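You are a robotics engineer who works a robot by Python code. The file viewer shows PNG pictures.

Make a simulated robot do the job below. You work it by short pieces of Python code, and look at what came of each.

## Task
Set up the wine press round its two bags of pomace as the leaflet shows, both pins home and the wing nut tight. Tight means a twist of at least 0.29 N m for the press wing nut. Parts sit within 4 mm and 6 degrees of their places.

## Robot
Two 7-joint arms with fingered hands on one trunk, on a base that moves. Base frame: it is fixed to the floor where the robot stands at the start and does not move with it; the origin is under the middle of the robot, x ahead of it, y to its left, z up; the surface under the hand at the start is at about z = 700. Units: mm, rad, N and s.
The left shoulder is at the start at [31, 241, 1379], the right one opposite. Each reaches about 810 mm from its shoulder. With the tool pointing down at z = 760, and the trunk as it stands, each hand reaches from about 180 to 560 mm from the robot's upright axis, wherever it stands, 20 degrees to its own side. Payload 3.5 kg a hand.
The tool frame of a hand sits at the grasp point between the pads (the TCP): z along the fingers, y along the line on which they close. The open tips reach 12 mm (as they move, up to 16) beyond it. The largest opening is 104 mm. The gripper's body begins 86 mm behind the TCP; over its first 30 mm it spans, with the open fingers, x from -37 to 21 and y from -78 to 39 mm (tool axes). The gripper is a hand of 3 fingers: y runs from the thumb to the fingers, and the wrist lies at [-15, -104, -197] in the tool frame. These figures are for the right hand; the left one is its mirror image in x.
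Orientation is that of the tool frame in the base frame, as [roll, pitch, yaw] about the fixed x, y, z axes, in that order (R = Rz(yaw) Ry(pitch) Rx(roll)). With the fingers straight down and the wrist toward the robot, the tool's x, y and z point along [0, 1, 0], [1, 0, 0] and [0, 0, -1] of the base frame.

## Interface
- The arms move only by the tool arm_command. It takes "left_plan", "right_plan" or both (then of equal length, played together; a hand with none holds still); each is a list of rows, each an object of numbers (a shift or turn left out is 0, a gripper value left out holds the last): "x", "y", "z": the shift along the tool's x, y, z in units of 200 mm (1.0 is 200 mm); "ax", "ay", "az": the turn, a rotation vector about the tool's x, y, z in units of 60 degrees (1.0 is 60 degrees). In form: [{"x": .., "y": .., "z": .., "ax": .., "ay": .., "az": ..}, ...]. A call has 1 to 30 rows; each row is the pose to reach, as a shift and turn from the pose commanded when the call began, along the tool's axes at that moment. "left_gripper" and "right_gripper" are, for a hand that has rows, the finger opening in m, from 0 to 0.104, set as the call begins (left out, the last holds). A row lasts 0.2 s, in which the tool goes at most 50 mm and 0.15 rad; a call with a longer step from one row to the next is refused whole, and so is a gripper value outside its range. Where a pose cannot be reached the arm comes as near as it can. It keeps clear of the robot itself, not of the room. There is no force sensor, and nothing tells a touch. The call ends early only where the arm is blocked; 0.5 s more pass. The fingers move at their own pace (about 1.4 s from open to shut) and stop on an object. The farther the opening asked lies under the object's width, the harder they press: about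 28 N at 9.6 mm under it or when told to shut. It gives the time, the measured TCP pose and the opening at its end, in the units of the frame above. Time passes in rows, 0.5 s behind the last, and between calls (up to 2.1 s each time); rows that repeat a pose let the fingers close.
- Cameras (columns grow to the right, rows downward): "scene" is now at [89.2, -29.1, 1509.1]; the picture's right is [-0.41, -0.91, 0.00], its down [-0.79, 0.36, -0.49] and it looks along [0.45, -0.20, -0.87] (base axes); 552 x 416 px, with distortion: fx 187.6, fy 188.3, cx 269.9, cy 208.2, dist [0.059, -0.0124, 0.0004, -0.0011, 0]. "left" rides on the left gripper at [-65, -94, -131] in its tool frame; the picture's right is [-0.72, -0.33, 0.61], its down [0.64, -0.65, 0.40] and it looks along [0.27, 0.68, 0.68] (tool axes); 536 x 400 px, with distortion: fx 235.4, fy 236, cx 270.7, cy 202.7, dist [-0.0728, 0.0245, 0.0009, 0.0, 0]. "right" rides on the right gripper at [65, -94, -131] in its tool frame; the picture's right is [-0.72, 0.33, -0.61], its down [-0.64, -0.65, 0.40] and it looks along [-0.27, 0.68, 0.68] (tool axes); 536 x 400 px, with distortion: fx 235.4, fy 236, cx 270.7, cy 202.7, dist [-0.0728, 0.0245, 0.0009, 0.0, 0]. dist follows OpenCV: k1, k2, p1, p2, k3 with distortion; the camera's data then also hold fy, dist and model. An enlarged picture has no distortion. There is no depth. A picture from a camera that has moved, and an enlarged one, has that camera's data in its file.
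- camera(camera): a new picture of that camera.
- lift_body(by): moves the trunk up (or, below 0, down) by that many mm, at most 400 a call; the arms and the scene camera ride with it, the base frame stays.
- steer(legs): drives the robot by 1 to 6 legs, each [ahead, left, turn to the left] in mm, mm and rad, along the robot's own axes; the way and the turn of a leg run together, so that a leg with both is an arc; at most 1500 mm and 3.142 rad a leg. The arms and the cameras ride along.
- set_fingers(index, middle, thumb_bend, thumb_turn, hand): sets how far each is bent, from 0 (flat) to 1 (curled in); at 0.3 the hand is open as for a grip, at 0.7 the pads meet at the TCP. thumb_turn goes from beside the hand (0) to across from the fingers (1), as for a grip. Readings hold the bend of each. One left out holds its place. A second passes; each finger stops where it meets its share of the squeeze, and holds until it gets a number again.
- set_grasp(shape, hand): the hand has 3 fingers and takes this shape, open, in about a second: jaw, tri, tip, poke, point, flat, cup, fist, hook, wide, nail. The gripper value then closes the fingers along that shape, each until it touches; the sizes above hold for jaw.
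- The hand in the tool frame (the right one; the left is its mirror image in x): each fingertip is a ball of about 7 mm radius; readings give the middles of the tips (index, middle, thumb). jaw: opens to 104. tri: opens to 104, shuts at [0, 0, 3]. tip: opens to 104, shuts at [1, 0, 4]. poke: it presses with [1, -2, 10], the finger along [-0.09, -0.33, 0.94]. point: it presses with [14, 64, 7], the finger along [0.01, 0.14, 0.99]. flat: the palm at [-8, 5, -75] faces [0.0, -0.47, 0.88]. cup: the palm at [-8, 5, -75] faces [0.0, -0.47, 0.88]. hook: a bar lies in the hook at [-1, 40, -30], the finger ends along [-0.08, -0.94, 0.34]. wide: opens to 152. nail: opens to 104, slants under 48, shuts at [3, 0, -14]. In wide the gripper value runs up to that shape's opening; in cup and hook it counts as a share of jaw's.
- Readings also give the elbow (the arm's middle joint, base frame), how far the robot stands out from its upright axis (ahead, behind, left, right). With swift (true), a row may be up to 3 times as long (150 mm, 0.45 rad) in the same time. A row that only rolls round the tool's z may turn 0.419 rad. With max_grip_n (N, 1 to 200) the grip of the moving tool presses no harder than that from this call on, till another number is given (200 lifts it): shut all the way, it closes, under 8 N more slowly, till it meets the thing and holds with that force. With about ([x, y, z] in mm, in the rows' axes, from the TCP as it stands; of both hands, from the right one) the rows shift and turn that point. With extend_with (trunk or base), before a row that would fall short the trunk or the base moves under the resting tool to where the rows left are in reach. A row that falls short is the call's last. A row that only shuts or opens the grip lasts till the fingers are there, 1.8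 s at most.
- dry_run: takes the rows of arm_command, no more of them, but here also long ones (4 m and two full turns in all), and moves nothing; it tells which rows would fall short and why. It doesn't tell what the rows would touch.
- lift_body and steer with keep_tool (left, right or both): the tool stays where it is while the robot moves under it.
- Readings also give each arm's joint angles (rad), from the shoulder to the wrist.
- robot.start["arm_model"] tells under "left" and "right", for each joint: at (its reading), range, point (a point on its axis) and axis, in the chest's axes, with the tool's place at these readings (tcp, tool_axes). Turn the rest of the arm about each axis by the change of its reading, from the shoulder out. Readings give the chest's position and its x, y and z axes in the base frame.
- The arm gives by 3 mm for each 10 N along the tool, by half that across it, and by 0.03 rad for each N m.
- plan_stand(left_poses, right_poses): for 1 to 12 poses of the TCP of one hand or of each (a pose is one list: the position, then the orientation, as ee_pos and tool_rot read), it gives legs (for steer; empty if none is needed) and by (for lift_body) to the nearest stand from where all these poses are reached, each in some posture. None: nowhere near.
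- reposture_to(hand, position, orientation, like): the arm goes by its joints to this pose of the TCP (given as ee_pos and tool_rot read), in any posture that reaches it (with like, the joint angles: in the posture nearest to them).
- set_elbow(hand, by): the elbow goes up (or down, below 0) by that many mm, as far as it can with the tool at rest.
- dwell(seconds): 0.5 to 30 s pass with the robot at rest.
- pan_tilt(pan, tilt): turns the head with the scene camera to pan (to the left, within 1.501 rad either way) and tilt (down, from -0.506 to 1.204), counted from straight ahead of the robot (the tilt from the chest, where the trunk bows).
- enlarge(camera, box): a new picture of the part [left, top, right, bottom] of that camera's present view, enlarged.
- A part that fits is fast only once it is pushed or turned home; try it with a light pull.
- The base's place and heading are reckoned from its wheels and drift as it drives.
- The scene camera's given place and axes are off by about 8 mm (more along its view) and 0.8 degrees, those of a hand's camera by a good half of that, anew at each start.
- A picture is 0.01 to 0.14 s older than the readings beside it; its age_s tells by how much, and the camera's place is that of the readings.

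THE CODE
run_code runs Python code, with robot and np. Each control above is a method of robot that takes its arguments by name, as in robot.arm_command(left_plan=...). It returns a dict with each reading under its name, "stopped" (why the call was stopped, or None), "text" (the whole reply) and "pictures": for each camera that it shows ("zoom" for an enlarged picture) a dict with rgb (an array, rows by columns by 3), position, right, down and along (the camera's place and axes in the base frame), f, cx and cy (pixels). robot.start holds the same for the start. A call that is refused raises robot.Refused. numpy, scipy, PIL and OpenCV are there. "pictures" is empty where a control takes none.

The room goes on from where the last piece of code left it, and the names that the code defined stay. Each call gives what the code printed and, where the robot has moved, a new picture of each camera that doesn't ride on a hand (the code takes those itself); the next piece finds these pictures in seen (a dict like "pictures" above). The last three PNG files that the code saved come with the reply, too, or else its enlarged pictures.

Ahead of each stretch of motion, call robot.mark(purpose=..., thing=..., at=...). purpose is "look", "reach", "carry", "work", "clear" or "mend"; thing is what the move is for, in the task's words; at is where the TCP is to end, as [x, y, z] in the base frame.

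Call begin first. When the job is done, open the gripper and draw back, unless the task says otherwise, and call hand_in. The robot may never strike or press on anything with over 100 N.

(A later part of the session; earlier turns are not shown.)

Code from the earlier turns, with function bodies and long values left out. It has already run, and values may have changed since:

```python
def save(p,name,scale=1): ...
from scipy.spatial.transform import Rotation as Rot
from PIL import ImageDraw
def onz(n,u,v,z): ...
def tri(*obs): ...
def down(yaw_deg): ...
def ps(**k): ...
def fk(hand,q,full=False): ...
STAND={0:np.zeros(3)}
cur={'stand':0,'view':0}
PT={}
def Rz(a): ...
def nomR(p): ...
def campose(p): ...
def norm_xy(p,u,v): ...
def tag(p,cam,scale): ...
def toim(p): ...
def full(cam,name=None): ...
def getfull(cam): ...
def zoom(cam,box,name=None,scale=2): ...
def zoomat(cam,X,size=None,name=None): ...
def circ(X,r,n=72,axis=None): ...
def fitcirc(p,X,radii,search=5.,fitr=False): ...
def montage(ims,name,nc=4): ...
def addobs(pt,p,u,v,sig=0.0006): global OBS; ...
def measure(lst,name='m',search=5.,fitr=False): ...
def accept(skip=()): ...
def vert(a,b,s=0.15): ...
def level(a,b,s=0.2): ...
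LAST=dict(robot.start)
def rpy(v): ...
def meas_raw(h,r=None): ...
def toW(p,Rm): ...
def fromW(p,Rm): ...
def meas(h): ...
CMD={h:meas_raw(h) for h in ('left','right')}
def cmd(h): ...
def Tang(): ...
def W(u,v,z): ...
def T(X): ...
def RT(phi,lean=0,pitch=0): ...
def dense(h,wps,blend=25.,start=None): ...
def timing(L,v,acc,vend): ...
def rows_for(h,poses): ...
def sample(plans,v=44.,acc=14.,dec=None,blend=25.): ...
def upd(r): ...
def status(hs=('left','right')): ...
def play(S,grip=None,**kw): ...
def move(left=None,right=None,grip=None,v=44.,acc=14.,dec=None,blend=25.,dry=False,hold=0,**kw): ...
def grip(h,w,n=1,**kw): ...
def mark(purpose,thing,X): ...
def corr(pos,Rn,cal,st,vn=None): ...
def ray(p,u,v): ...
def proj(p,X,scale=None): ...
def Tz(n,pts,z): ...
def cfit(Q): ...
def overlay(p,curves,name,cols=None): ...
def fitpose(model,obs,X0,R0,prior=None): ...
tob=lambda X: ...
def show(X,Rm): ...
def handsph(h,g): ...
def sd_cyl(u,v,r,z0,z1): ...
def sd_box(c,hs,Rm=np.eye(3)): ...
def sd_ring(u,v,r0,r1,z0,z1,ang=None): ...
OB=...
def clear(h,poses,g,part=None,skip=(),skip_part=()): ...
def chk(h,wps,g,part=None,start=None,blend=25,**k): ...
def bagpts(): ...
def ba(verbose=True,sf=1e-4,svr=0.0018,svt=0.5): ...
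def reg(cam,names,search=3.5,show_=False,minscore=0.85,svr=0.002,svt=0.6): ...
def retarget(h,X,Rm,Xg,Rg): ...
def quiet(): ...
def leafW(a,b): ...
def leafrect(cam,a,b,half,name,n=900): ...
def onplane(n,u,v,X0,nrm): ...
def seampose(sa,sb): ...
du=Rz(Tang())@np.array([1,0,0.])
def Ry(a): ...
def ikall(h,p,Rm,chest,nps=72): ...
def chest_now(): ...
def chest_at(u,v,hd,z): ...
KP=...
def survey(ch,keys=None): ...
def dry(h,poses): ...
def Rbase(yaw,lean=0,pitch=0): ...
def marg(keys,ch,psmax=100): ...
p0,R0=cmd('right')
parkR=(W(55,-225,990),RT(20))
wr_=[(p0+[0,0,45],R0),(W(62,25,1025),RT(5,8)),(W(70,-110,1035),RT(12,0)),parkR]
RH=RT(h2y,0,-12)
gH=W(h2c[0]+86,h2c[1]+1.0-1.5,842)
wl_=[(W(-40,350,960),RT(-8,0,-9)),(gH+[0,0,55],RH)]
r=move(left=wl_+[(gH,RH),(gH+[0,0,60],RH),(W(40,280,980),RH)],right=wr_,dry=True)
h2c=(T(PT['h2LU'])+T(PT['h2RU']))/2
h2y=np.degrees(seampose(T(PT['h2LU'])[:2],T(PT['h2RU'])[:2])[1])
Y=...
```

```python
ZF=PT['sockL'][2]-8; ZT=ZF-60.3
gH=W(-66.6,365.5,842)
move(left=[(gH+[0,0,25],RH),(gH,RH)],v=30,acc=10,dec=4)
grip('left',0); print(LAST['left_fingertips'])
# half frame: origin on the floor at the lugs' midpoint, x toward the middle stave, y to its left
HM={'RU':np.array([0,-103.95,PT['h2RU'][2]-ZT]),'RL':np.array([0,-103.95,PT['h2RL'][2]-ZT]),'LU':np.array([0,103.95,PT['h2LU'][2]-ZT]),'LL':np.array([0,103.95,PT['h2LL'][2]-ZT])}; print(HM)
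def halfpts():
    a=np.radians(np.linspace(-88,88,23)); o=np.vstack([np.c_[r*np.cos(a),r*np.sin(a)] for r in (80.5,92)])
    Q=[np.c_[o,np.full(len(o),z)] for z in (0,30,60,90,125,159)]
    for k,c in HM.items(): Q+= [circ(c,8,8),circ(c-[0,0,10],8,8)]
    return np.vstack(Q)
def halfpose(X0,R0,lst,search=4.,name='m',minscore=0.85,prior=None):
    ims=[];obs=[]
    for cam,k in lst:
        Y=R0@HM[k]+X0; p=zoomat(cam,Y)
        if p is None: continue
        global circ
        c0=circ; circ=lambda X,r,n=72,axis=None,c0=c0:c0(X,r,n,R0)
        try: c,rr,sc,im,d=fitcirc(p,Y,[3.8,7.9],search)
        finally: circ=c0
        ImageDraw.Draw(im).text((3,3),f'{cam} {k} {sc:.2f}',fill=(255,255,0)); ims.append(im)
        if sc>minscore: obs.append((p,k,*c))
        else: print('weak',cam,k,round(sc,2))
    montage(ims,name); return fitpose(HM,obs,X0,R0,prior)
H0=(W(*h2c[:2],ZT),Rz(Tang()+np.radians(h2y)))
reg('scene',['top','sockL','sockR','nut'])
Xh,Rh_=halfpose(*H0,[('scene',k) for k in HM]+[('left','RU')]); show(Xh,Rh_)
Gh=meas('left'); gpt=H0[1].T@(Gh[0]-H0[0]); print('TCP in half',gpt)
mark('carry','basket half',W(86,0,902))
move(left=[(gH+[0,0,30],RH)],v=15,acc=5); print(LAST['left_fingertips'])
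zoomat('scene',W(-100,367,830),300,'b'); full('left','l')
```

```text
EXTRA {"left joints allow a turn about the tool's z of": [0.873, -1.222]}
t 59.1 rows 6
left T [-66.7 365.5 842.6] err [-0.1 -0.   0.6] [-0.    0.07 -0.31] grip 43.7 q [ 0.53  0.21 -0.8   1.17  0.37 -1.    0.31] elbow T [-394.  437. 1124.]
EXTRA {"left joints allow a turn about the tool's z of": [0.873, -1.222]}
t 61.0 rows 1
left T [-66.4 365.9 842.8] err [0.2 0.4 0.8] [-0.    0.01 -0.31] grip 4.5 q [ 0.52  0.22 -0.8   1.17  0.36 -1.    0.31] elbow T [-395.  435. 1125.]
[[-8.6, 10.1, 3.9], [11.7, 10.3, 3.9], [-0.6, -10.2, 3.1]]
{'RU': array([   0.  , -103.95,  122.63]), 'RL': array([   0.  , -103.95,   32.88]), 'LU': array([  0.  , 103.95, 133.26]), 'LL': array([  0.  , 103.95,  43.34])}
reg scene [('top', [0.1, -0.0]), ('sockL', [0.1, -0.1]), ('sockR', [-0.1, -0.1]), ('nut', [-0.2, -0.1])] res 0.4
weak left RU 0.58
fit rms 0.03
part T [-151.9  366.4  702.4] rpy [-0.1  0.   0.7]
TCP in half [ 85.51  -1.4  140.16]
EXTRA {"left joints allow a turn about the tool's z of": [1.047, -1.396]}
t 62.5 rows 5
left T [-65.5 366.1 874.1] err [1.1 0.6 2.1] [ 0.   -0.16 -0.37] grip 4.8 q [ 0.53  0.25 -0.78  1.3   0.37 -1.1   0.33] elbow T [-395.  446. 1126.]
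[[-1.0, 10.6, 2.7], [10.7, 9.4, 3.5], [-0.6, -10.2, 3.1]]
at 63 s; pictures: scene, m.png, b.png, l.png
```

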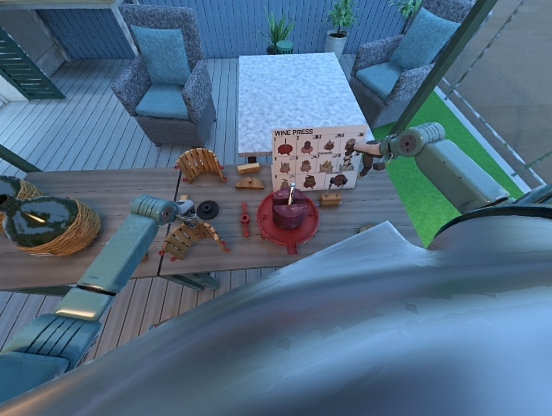

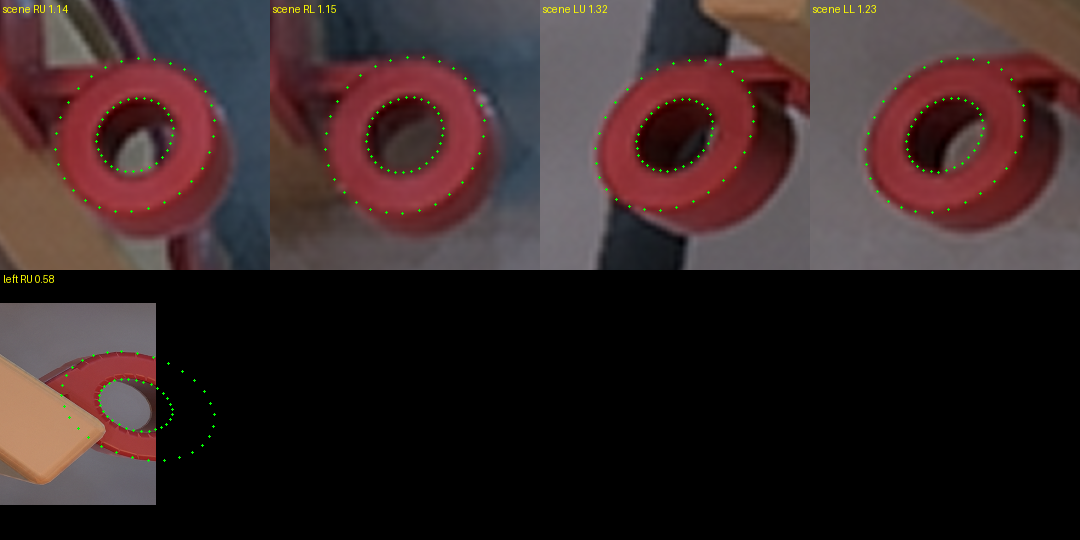

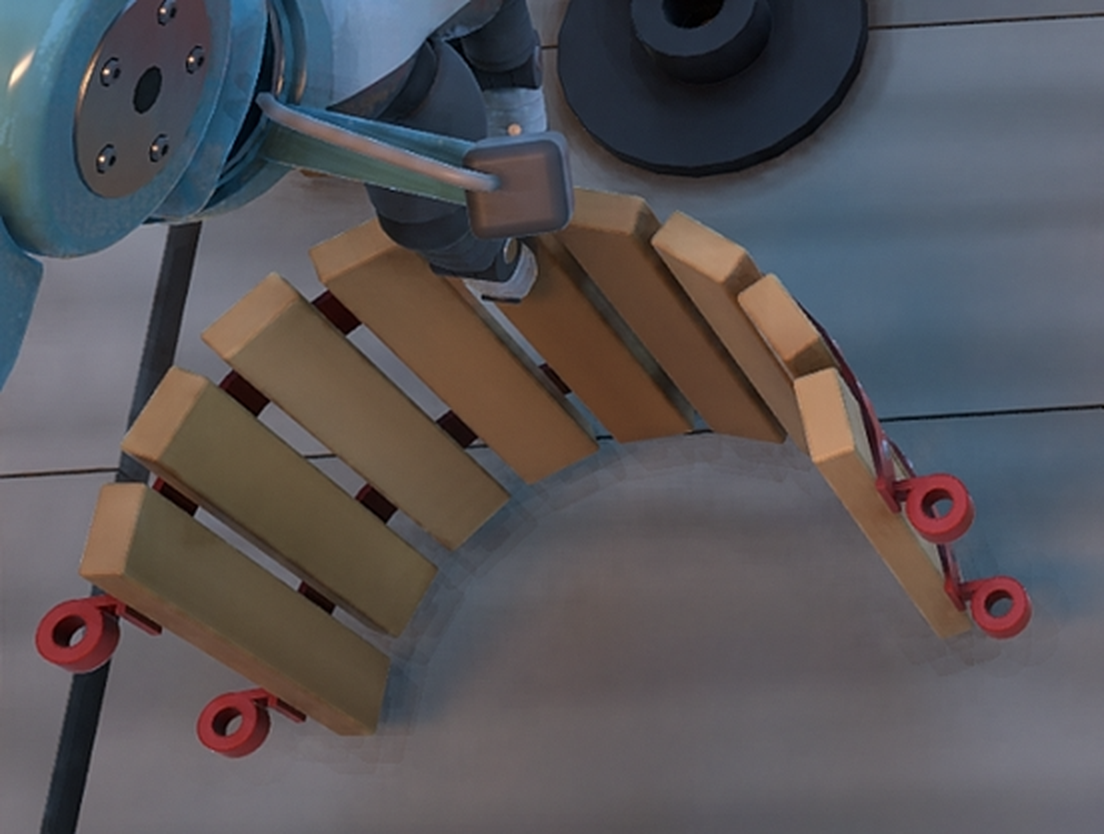

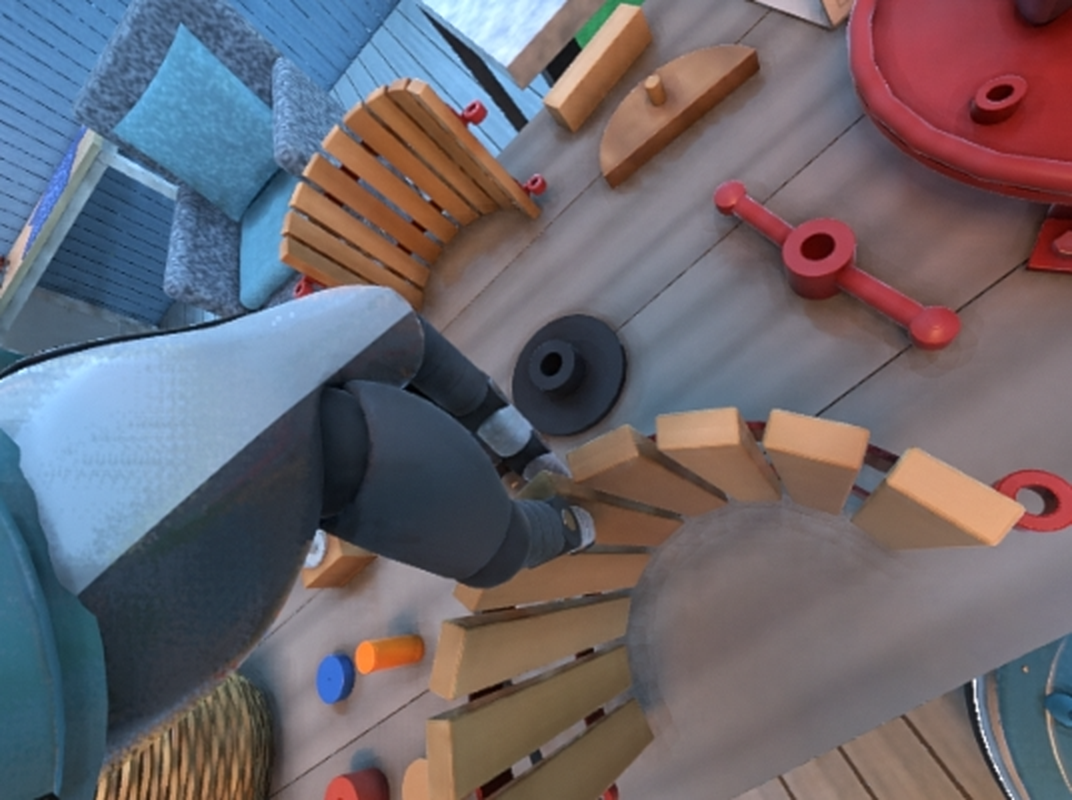

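```python
Xh,Rh_=fitpose(HM,[('b','LU',70,631),('b','LL',228,719),('b','RU',936,504),('b','RL',1000,603)],H0[0]+[0,0,30],H0[1]); show(Xh,Rh_)
def gprior(h,g,w=0.5):
    p,_=meas(h); return lambda X,Rm:(Rm@g+X-p)*w
reg('scene',['top','sockL','sockR','nut'])
Xh,Rh_=halfpose(Xh,Rh_,[('scene',k) for k in HM]+[('left','RU')],prior=gprior('left',gpt,0.05)); show(Xh,Rh_)
p,Rt=meas('left'); print('TCP in half',Rh_.T@(p-Xh),'lowest',(halfpts()@Rh_.T+Xh)[:,2].min())
```

```text
fit rms 0.08
part T [-147.7  361.4  730.3] rpy [ 0.7 -1.6  6.2]
reg scene [('top', [0.0, 0.0]), ('sockL', [-0.2, 0.2]), ('sockR', [-0.1, -0.1]), ('nut', [-0.1, -0.1])] res 0.7
weak left RU 0.81
fit rms 0.03
part T [-148.   361.6  730.4] rpy [ 0.8 -1.4  6.4]
TCP in half [ 85.95  -2.67 141.69] lowest 729.1727044804383
at 63 s; pictures: m.png
```

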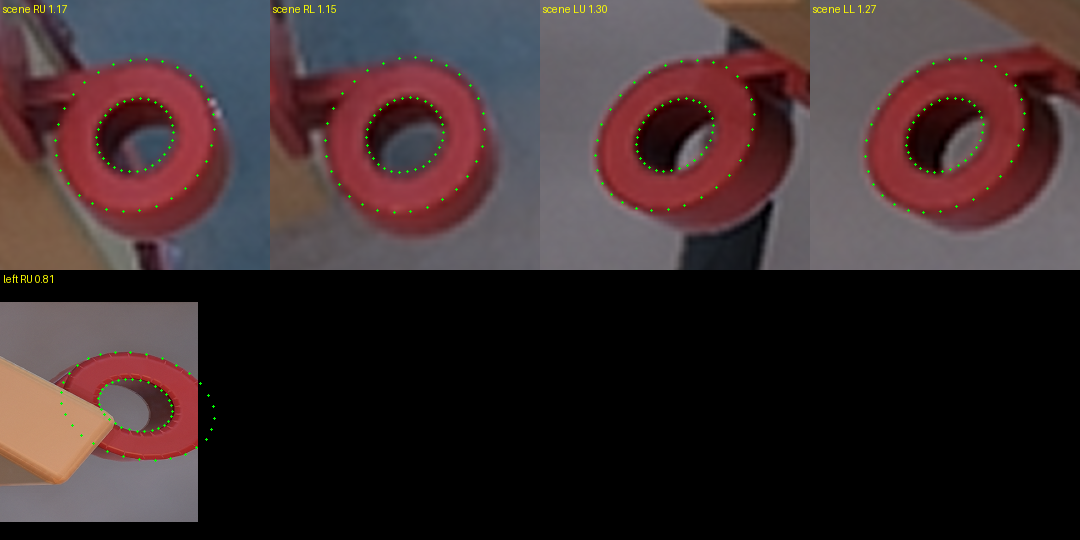

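```python
KP.update({'L h1 pick':('left',W(337,395,842),RT(0,0,-12)),'L rear high':('left',W(115,0,1045),RT(-6,0,-11)),'L rear':('left',W(86,0,903),RT(-6,0,-11)),'e':('left',W(90,250,1020),RT(-6,0,-11)),
 'L front180':('left',W(-86,0,903),RT(174,0,-11)),'b':('left',W(-120,0,925),RT(174,0,-11)),'blkw':('left',W(315,150,722),RT(-80,-40,0)),'blkp':('left',W(315,150,718),RT(10,0,12))})
G={'rear':['L rear high','L rear','e'],'h1':['L h1 pick'],'front180':['L front180','b'],'pins':['R pin2','R pinL high','R pinR'],'b1':['L board1'],'b2':['R board2'],'blkw':['blkw'],'blkp':['blkp']}
for u,v,hd in ((-385,120,-18),(-385,140,-22),(-375,130,-20)):
    print(u,v,hd,' | '.join(g+' '+' '.join('%2d'%(marg(ks,chest_at(u,v,hd,z))*100) for z in (1120,1180,1240,1380)) for g,ks in G.items()))
quiet()
```

```text
-385 120 -18 rear 30 33 32 45 | h1 64 47  0  0 | front180 47 51 49 42 | pins 25 31 37 41 | b1 92 95 83  0 | b2 69 85 105 51 | blkw 97 69  0  0 | blkp 74 50  0  0
-385 140 -22 rear 28 29 27 40 | h1 83 72 46  0 | front180 49 52 51 43 | pins 30 36 41 42 | b1 88 98 89  0 | b2 81 97 119  0 | blkw 104 81  0  0 | blkp 81 63  0  0
-375 130 -20 rear 27 27 25 39 | h1 85 74 50  0 | front180 50 51 49 43 | pins 25 31 37 41 | b1 87 96 88  0 | b2 72 88 109 41 | blkw 103 84  0  0 | blkp 80 67  0  0
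at 63 s; pictures: q.png
```

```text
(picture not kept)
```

```python
p,Rt=meas('left'); inh=(halfpts()@Rh_.T+Xh-p)@Rt; del OB['h2']
Rlev=Rz(Tang())@Rh_.T@cmd('left')[1]   # hand pose that holds the half upright and square
wps=[(W(-55,355,930),RH),(W(60,270,1035),Rlev)]
chk('left',wps,10,inh)
r=move(left=wps,dry=True)
if 'every row is in reach' in r['text']:
    move(left=wps,v=32,acc=6)
    def leg_to(u,v,hd):
        pb,_=fromW(W(u,v,0),np.eye(3)); x,y,h=LAST['robot x, y, heading']; th=Tang()+np.radians(hd)-STAND[cur['stand']][2]-h
        d=Rz(-h)[:2,:2]@(pb[:2]-[x,y]); V=np.array([[np.sin(th),-(1-np.cos(th))],[1-np.cos(th),np.sin(th)]])/th if abs(th)>1e-4 else np.eye(2)
        a=np.linalg.solve(V,d); return [float(a[0]),float(a[1]),float(th)]
    leg=leg_to(-380,135,-21); print(leg)
    reg('scene',['top','sockL','sockR','nut']); p1,R1=meas('left')
    Xh,Rh_=halfpose(p1+R1@Rt.T@(Xh-p),R1@Rt.T@Rh_,[('scene',k) for k in HM],search=8,prior=gprior('left',gpt+[0,0,1.5],0.1)); show(Xh,Rh_); print('TCP in half',Rh_.T@(p1-Xh))
```

```text
clear (mm, step of 61, sphere): {('part', 'table'): (25.8, 0, 23)}
9 rows: every row is in reach
left fingertips at the last pose, as now bent (base frame): [[568.0, -30.0, 1031.0], [572.0, -19.0, 1030.0], [551.0, -21.0, 1035.0]]
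EXTRA {"left joints allow a turn about the tool's z of": [0.524, -0.873]}
t 65.7 rows 13
left T [  60.8  269.6 1036.9] err [ 0.8 -0.4  1.9] [-0.14 -0.18 -0.03] grip 3.2 q [ 1.08 -0.09 -0.94  0.87  0.64 -1.27  0.31] elbow T [-261.  382. 1246.]
[96.30730232125046, 30.439226304646315, -0.7157171451563232]
reg scene [('top', [0.1, -0.0]), ('sockL', [0.1, -0.0]), ('sockR', [-0.1, -0.1]), ('nut', [-0.2, -0.1])] res 0.4
fit rms 0.05
part T [-28.5 264.4 896.2] rpy [0.7 1.3 6.1]
TCP in half [ 86.12  -2.67 142.72]
at 66 s; pictures: scene, m.png
```

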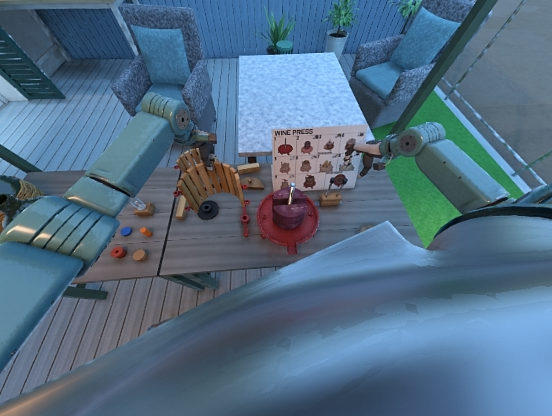

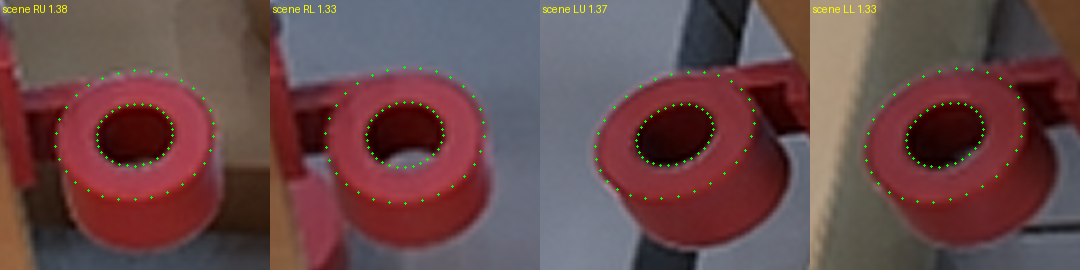

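```python
print(LAST['left_fingertips'],LAST['left_bend'])
zoom('left',[220,180,340,290],'a'); zoomat('scene',meas('left')[0],130,'b'); zoomat('right',meas('left')[0],130,'c')
```

```text
[[-3.3, 10.5, 2.9], [10.8, 7.8, 4.1], [-2.1, -11.5, 2.6]] [0.69, 0.7, 0.69, 1.0]
at 66 s; pictures: a.png, b.png
```

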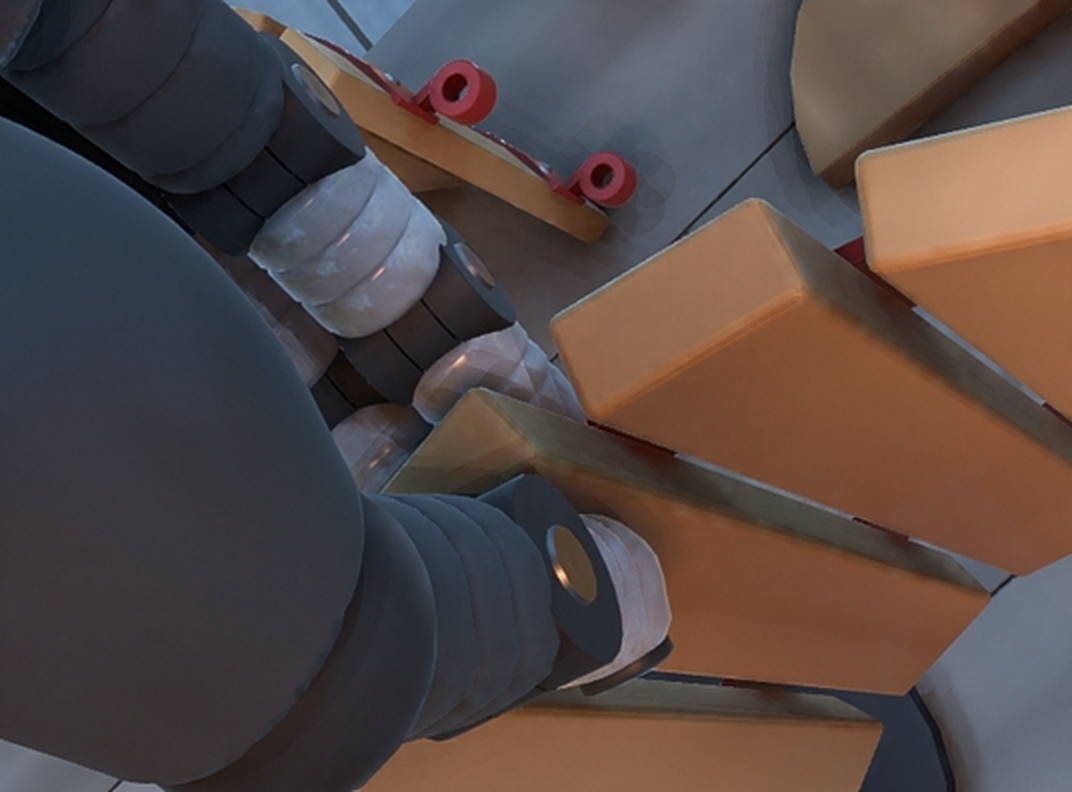

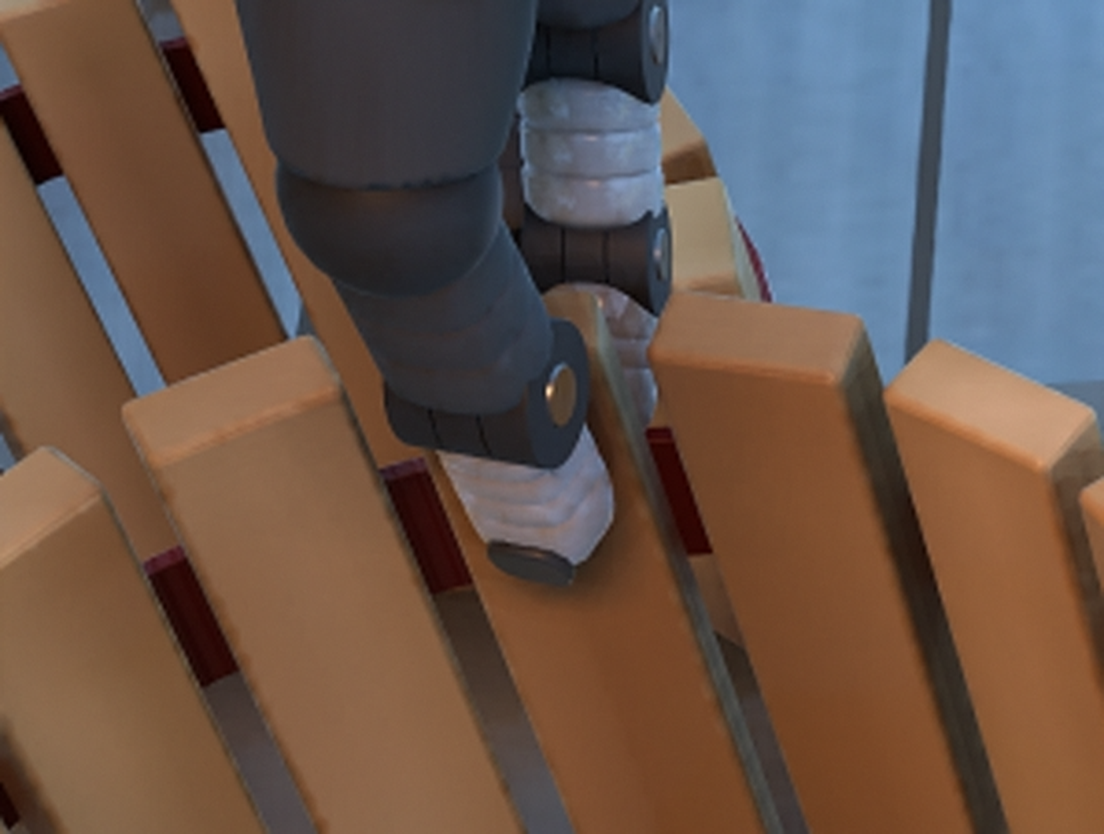

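```python
before={h:meas_raw(h) for h in ('left','right')}
mark('carry','basket half',meas('left')[0])
r=robot.steer(legs=[leg],keep_tool='both'); upd(r); print(r['text'])
for h in before:
    print(h,meas_raw(h)[0]-before[h][0]); CMD[h]=meas_raw(h)
STAND[1]=np.zeros(3); cur['stand']=1
full('scene','s'); full('right','r')
```

```text
time: 72.0
left_ee_pos: [562.4, -23.6, 1034.8]
left_tool_rot: [-2.912, 0.016, 1.124]
left_grip_width: 3.9
left_shape: jaw
left_bend: [0.69, 0.68, 0.69, 1.0]
left_fingertips: [[-2.8, 10.3, 3.1], [11.5, 9.9, 4.0], [2.1, -10.8, 3.3]]
left_joint angles: [0.34, 1.012, -0.593, 2.241, 0.648, -1.536, 1.122]
left_elbow: [498.8, 294.2, 1222.3]
right_ee_pos: [388.6, -488.7, 990.2]
right_tool_rot: [3.141, 0.002, 1.575]
right_grip_width: 54.2
right_shape: jaw
right_bend: [0.5, 0.49, 0.49, 1.0]
right_fingertips: [[7.2, 32.7, 3.8], [-11.2, 33.7, 4.1], [0.0, -35.3, 2.9]]
right_joint angles: [0.597, 0.41, -0.496, 1.429, 0.808, -1.159, -0.347]
right_elbow: [25.7, -402.6, 1156.1]
trunk travel left (down, up): [-475.0, 279.0]
robot x, y, heading: [100.7, -8.4, -0.713]
stands out: [599.0, 240.0, 564.0, 421.0]
chest position: [109.4, -11.7, 1381.0]
chest axes: [[0.7557, -0.6542, -0.0303], [0.6545, 0.7561, -0.0004], [0.0232, -0.0196, 0.9995]]
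head pan, tilt: [-0.422, 1.056]
left [ 2.3  2.6 -2.1]
right [ 1.8  1.2 -0.4]
at 72 s; pictures: scene, s.png, r.png
```

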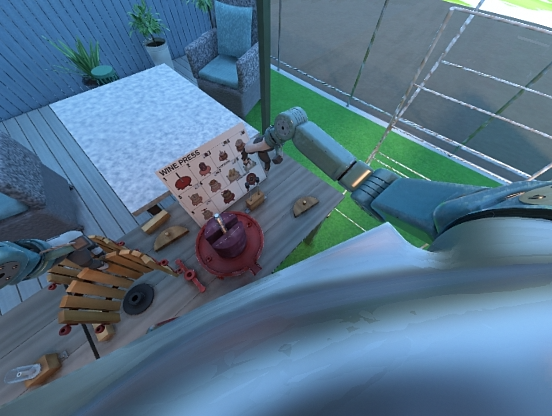

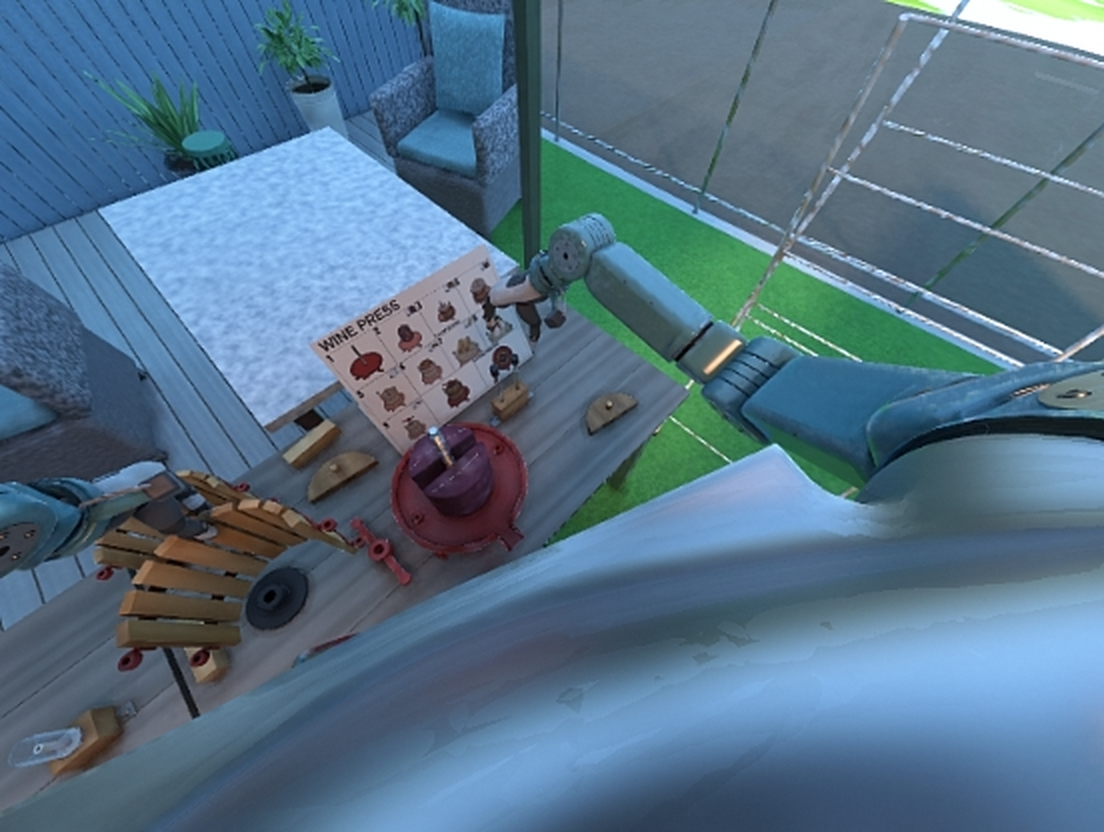

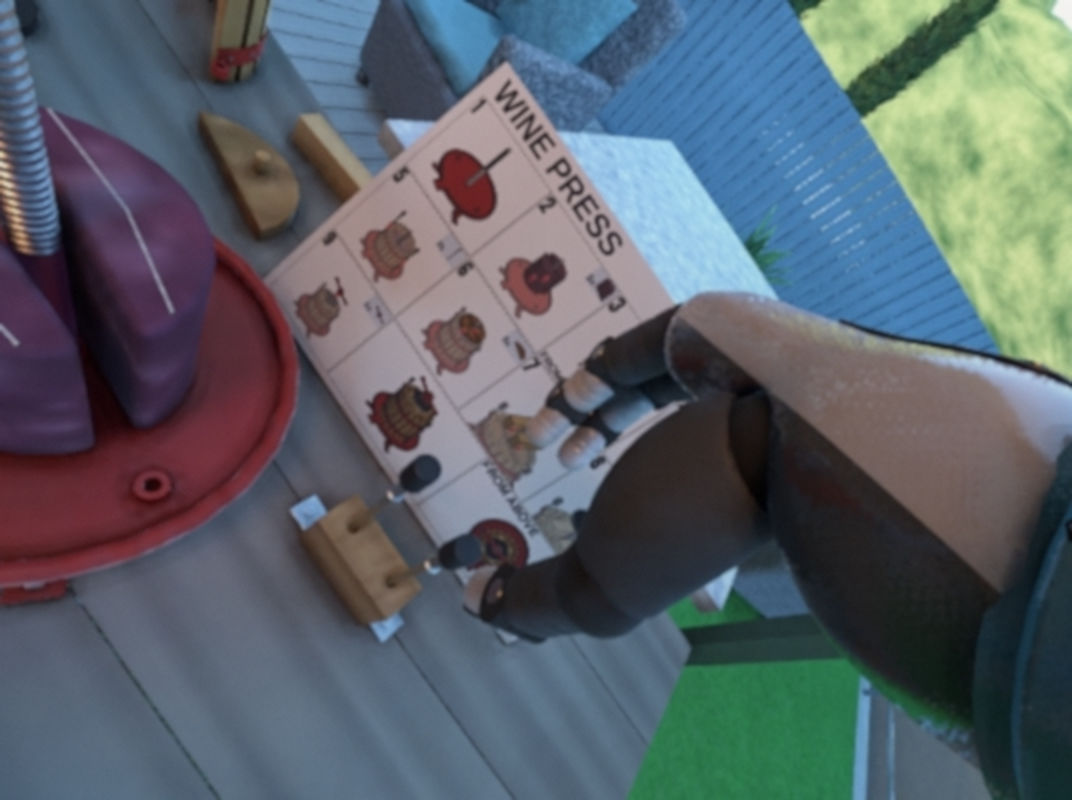

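```python
measure([('scene',k) for k in ['sockL','sockR','top','nut','plate','knob1']]+[('left',k) for k in ['knob1','h1RU','h1RL','sockL']]+[('right',k) for k in ['sockR','knob1','h1RL']],search=8)
```

```text
0 scene sockL shift mm [-0.1  0.2] r [4.67 8.95] score 1.41
1 scene sockR shift mm [0.4 0.5] r [4.67 8.95] score 1.53
2 scene top shift mm [0.1 0.4] r [5.95] score 1.62
3 scene nut shift mm [-0.5  0.2] r [ 9.45 19.8 ] score 1.28
4 scene plate shift mm [-0.4 -0.3] r [10.1 20.5] score 1.15
5 scene knob1 shift mm [ 0.5 -0.6] r [6.7] score 1.09
6 left knob1 shift mm [ 0.  -0.9] r [6.7] score 1.02
7 left h1RU shift mm [-0.1 -1.4] r [3.8 7.9] score 1.21
8 left h1RL shift mm [-0.2 -1.3] r [3.8 7.9] score 1.2
9 left sockL shift mm [-0.8 -0.7] r [4.67 8.95] score 1.16
10 right sockR shift mm [-0.6  0.8] r [4.67 8.95] score 1.05
11 right knob1 shift mm [1.1 1.1] r [6.7] score 0.77
12 right h1RL shift mm [1.4 1.2] r [3.8 7.9] score 1.04
at 72 s; pictures: m.png
```

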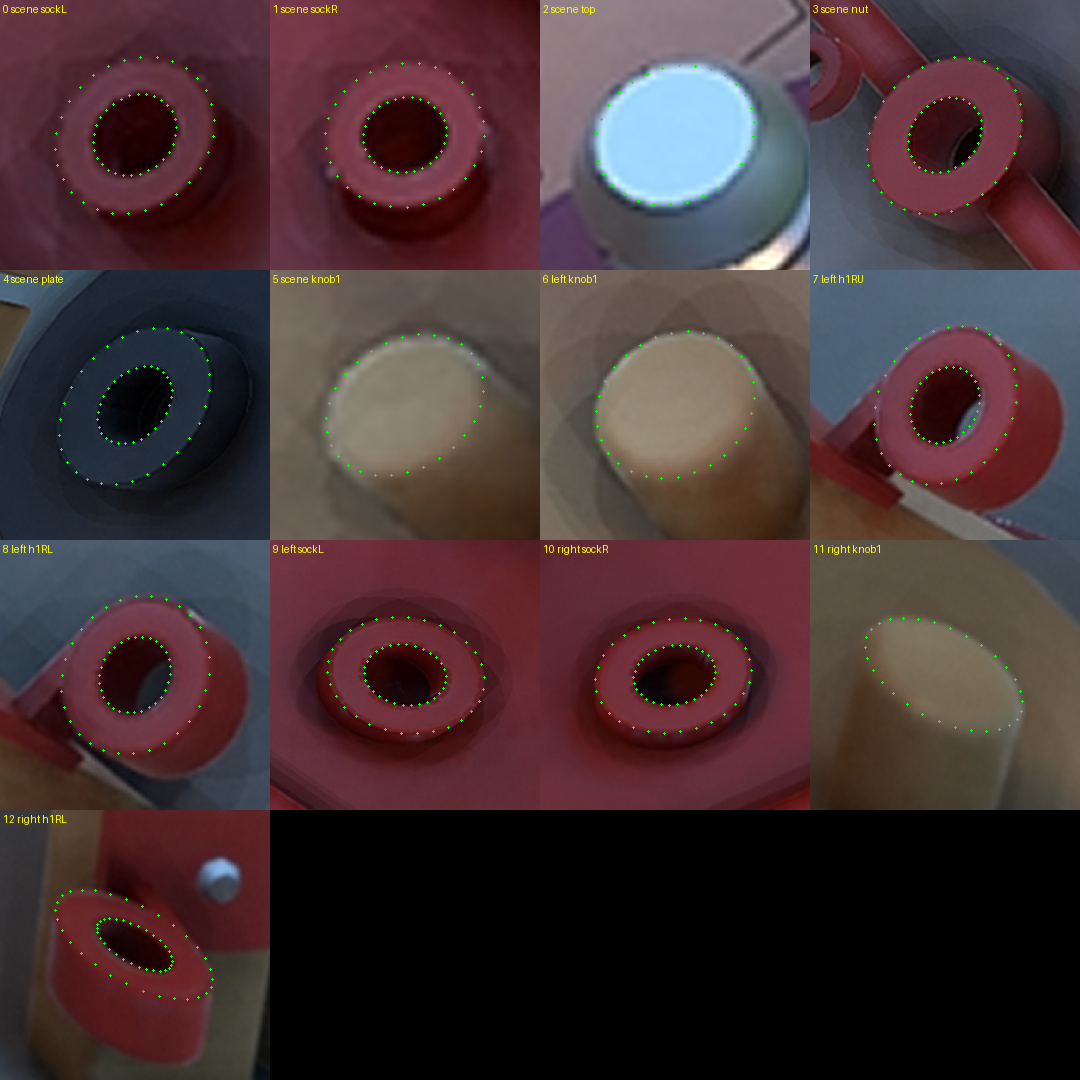

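```python
accept(); ba(['sockL','sockR','h1RU','h1LU','nut','plate','knob1'])
ZF=PT['sockL'][2]-8; ZT=ZF-60.3
p2,R2_=meas('left')
Xh,Rh_=halfpose(p2+R2_@R1.T@(Xh-p1),R2_@R1.T@Rh_,[('scene',k) for k in HM]+[('left','RU'),('right','RU')],search=8,prior=gprior('left',gpt+[0.5,-1.2,2.5],0.1)); show(Xh,Rh_); gpt2=Rh_.T@(p2-Xh); print('TCP in half',gpt2)
inh=(halfpts()@Rh_.T+Xh-p2)@R2_
def hpose(u,v,z,yaw=0,h='left'): return retarget(h,Xh,Rh_,W(u,v,z),Rz(Tang()+np.radians(yaw)))
OB['bagR']=lambda Q,f=sd_cyl(-1,0,73,760,886): np.maximum(f(Q),12-Q[:,0]); OB['bagF']=lambda Q,f=sd_cyl(1,0,73,760,886): np.maximum(f(Q),12+Q[:,0])
wps=[hpose(30,160,905),hpose(36,30,905),hpose(25,0,895),hpose(12,0,850),hpose(8,0,ZF+14)]
chk('left',wps,10,inh,blend=20); move(left=wps+[hpose(0,0,ZF)],dry=True)
```

```text
rms 0.3 cost 19.6 worst []
scene [ 0.2  -0.13 -0.23] [1.8  0.51 0.08] f% -0.0 sd [0.07 0.09 0.11] [1.08 1.03 1.37] 0.01
left [ 0.31  0.4  -0.38] [-3.56 -0.46  3.25] f% -0.0 sd [0.09 0.08 0.09] [1.04 0.86 0.97] 0.01
right [-0.01 -0.04  0.3 ] [-0.2  -1.32  0.87] f% -0.0 sd [0.08 0.09 0.09] [0.62 0.75 1.01] 0.01
stand 1 [-0.71 -1.09] 0.19
spindle [ 411.02 -258.87  994.16] ang -19.97
sockL [  0.02 104.01 770.78] [0.57 0.5  1.52]
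sockR [   0.02 -103.91  770.85] [0.52 0.47 1.54]
h1RU [251.24 291.59 825.13] [1.06 0.95 1.48]
h1LU [251.24 499.5  835.73] [1.3  1.31 1.54]
nut [ 17.5  193.9  732.79] [0.67 0.63 1.59]
plate [ 87.55 375.27 729.14] [0.97 1.01 1.66]
knob1 [228.54 167.37 739.91] [0.91 0.77 1.61]
weak scene RU 0.36
weak scene RL 0.64
weak scene LU 0.55
weak scene LL 0.76
weak left RU 0.35
fit rms 0.0
part T [-28.3 268.1 894.2] rpy [0.9 1.3 6.4]
TCP in half [ 86.01  -2.6  142.66]
clear (mm, step of 105, sphere): {('part', 'bagR'): (8.3, 102, 68), ('part', 'spindle'): (15.6, 46, 296), ('part', 'bagF'): (22.8, 103, 22), ('part', 'sockR'): (10.5, 104, 23), ('part', 'sockL'): (10.5, 104, 45), ('hand', 'bagR'): (25.4, 104, 0)}
13 rows: every row is in reach
left fingertips at the last pose, as now bent (base frame): [[496.0, -299.0, 902.0], [504.0, -287.0, 900.0], [482.0, -284.0, 906.0]]
at 72 s; pictures: scene, m.png
```

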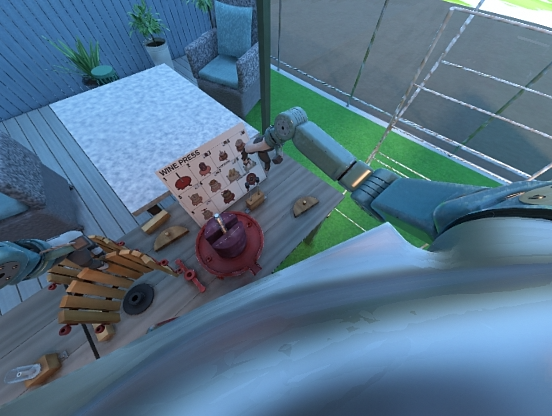

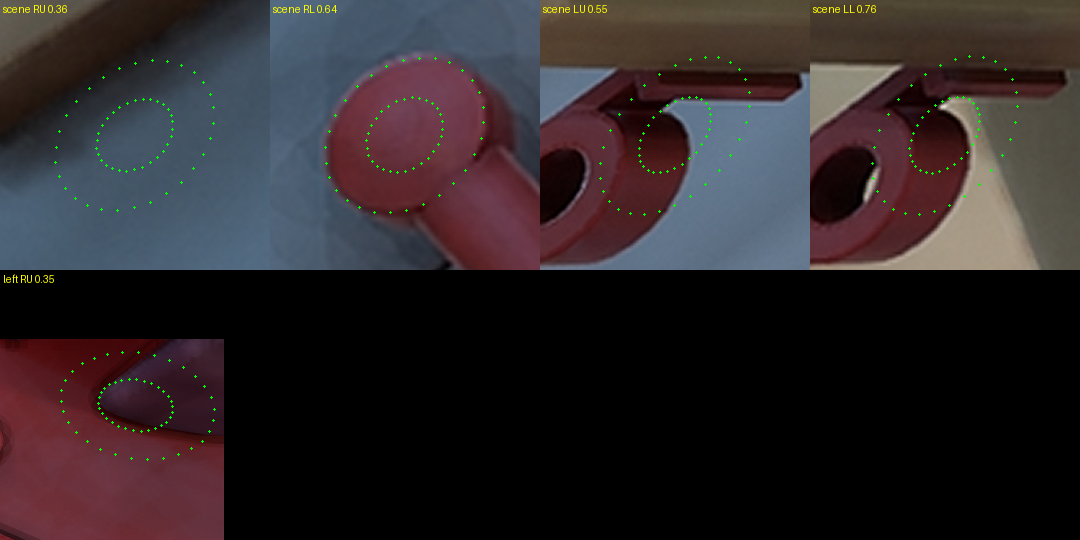

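```python
zoom('scene',[35,225,205,350],'b'); zoom('left',[220,180,340,290],'a'); full('left','l')
```

```text
at 72 s; pictures: b.png, a.png, l.png
```

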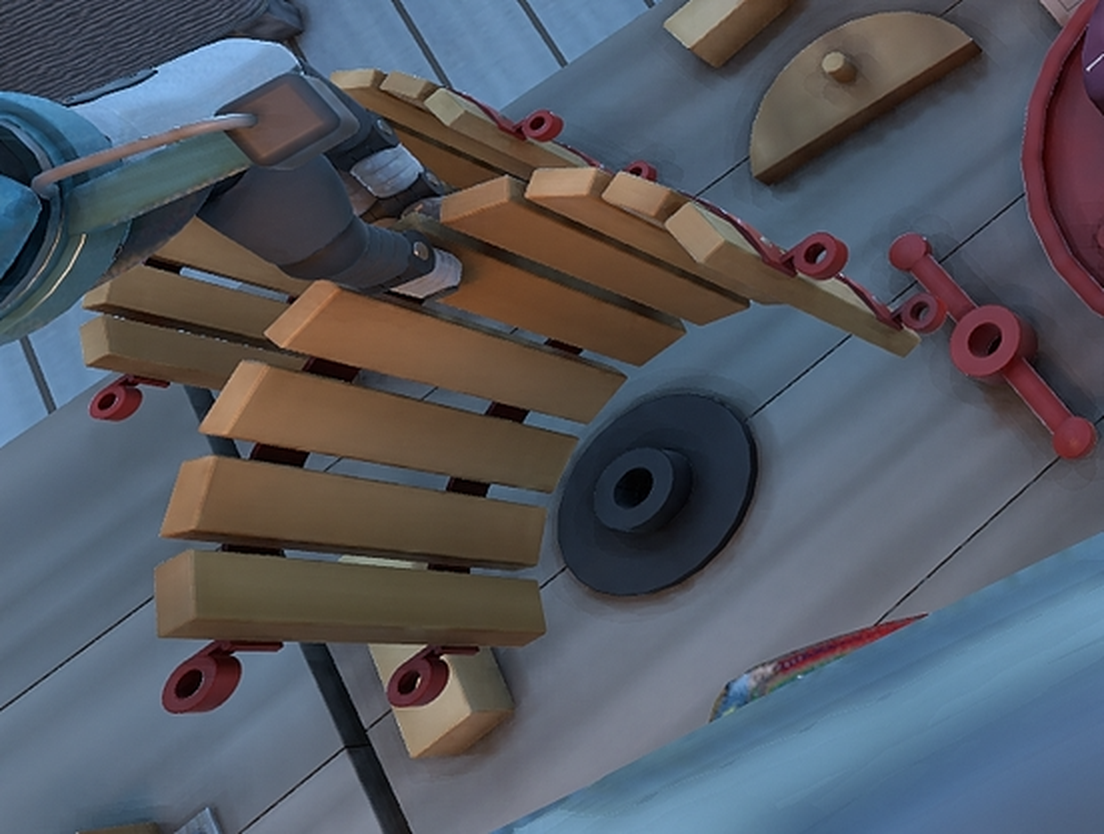

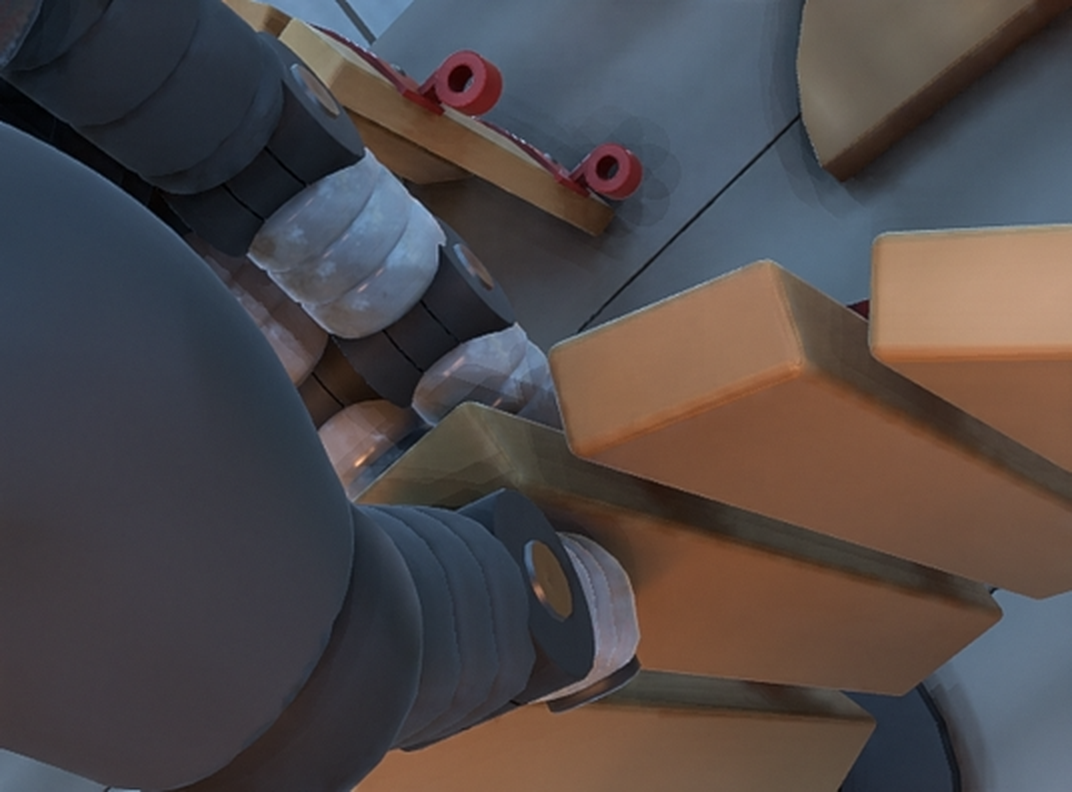

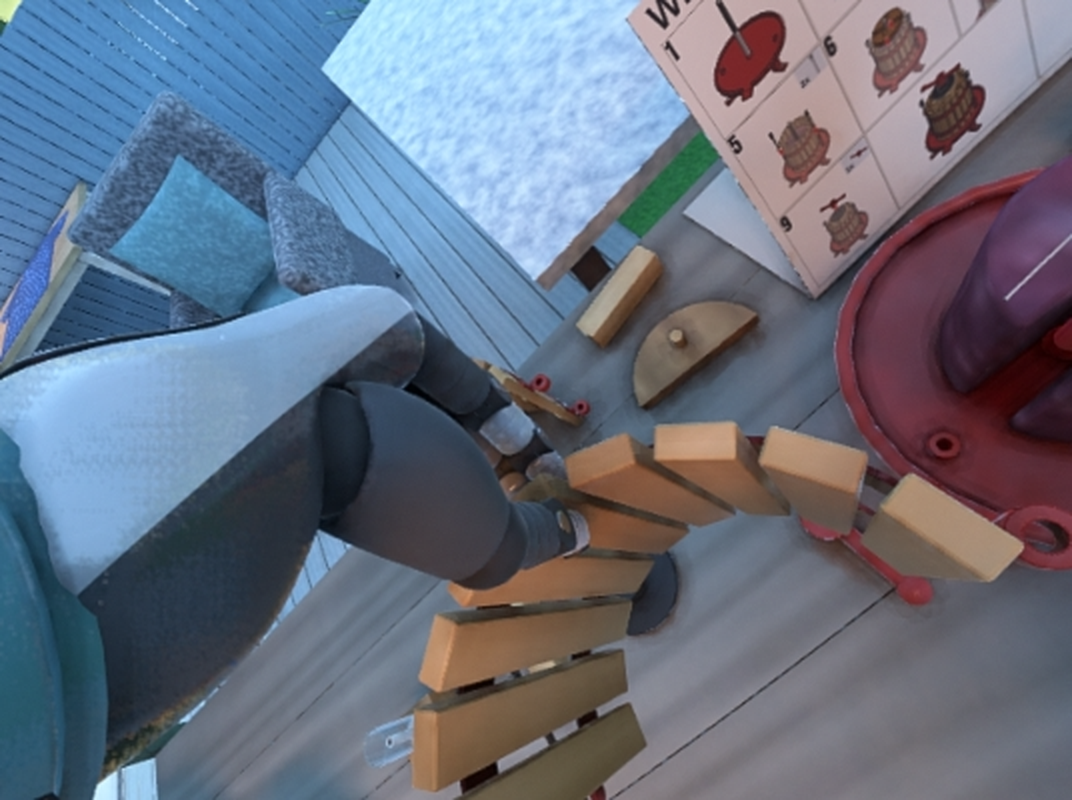

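```python
Xh,Rh_=fitpose(HM,[('b','LU',188,683),('b','LL',408,683),('b','RU',814,257),('b','RL',921,312)],Xh,Rh_,gprior('left',gpt2,0.3))
Xh,Rh_=halfpose(Xh,Rh_,[('scene',k) for k in HM],search=4,prior=gprior('left',gpt2,0.1)); show(Xh,Rh_); gpt2=Rh_.T@(p2-Xh); print('TCP in half',gpt2)
print('yaw in hand',Rot.from_matrix(RT(0,0,-12).T@R2_).as_rotvec()*57.3)
inh=(halfpts()@Rh_.T+Xh-p2)@R2_
wps=[hpose(25,170,903),hpose(42,40,903),hpose(40,0,895),hpose(28,0,840),hpose(26,0,ZF+18)]
chk('left',wps,10,inh,blend=20); r=move(left=wps+[hpose(0,0,ZF)],dry=True)
def track(lst=None,search=5,w=0.1):
    global Xh,Rh_,pH,RHand,gpt2
    p,Rt=meas('left'); D=Rt@RHand.T
    Xh,Rh_=halfpose(p+D@(Xh-pH),D@Rh_,lst or [('scene',k) for k in HM],search=search,prior=gprior('left',gpt2,w)); pH,RHand=p,Rt
    show(Xh,Rh_); print('TCP in half',Rh_.T@(p-Xh),'lowest',round((halfpts()@Rh_.T+Xh)[:,2].min()-ZF,1),'lugs',{k:T(Rh_@HM[k]+Xh).round(1).tolist() for k in HM})
pH,RHand=p2,R2_
if 'every row is in reach' in r['text']:
    mark('carry','basket half',hpose(0,0,ZF)[0])
    move(left=wps,v=26,acc=4,dec=3,blend=20); print(LAST['left_fingertips'])
    reg('scene',['top','sockL','sockR','nut']); track(search=9); zoomat('scene',W(10,0,850),320,'b'); full('right','r')
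```

```text
fit rms 0.2
fit rms 0.06
part T [-30.8 280.  897.4] rpy [-0.5  2.3 -3.1]
TCP in half [ 86.55  -2.78 140.94]
yaw in hand [1.2  0.29 5.5 ]
clear (mm, step of 103, sphere): {('part', 'bagR'): (12.8, 102, 68), ('part', 'spindle'): (16.4, 45, 296), ('part', 'rim'): (14.8, 102, 34), ('part', 'sockR'): (25.3, 102, 23), ('part', 'sockL'): (25.3, 102, 45)}
13 rows: every row is in reach
left fingertips at the last pose, as now bent (base frame): [[498.0, -298.0, 900.0], [503.0, -285.0, 899.0], [482.0, -286.0, 904.0]]
EXTRA {"left joints allow a turn about the tool's z of": [1.571, -0.698]}
t 76.9 rows 23
left T [111.3  -5.6 922.9] err [-1.3 -2.8  1.2] [ 0.02  0.06 -0.14] grip 4.1 q [ 0.75  0.07 -1.    1.16  0.2  -1.38  1.21] elbow T [ -67.  268. 1162.]
[[-2.8, 10.3, 3.1], [11.5, 9.9, 4.0], [2.1, -10.8, 3.3]]
reg scene [('top', [-0.3, 0.1]), ('sockL', [-0.3, 0.6]), ('sockR', [-0.2, 0.3]), ('nut', [-0.4, 0.5])] res 0.6
fit rms 0.06
part T [ 25.1  -0.2 780.8] rpy [-0.9 -0.1 -1.9]
TCP in half [ 86.62  -4.95 141.84] lowest 16.5 lugs {'RU': [21.5, -102.0, 905.2], 'RL': [21.7, -103.5, 815.4], 'LU': [28.3, 105.9, 912.4], 'LL': [28.4, 104.4, 822.5]}
at 77 s; pictures: scene, m.png, b.png, r.png
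```

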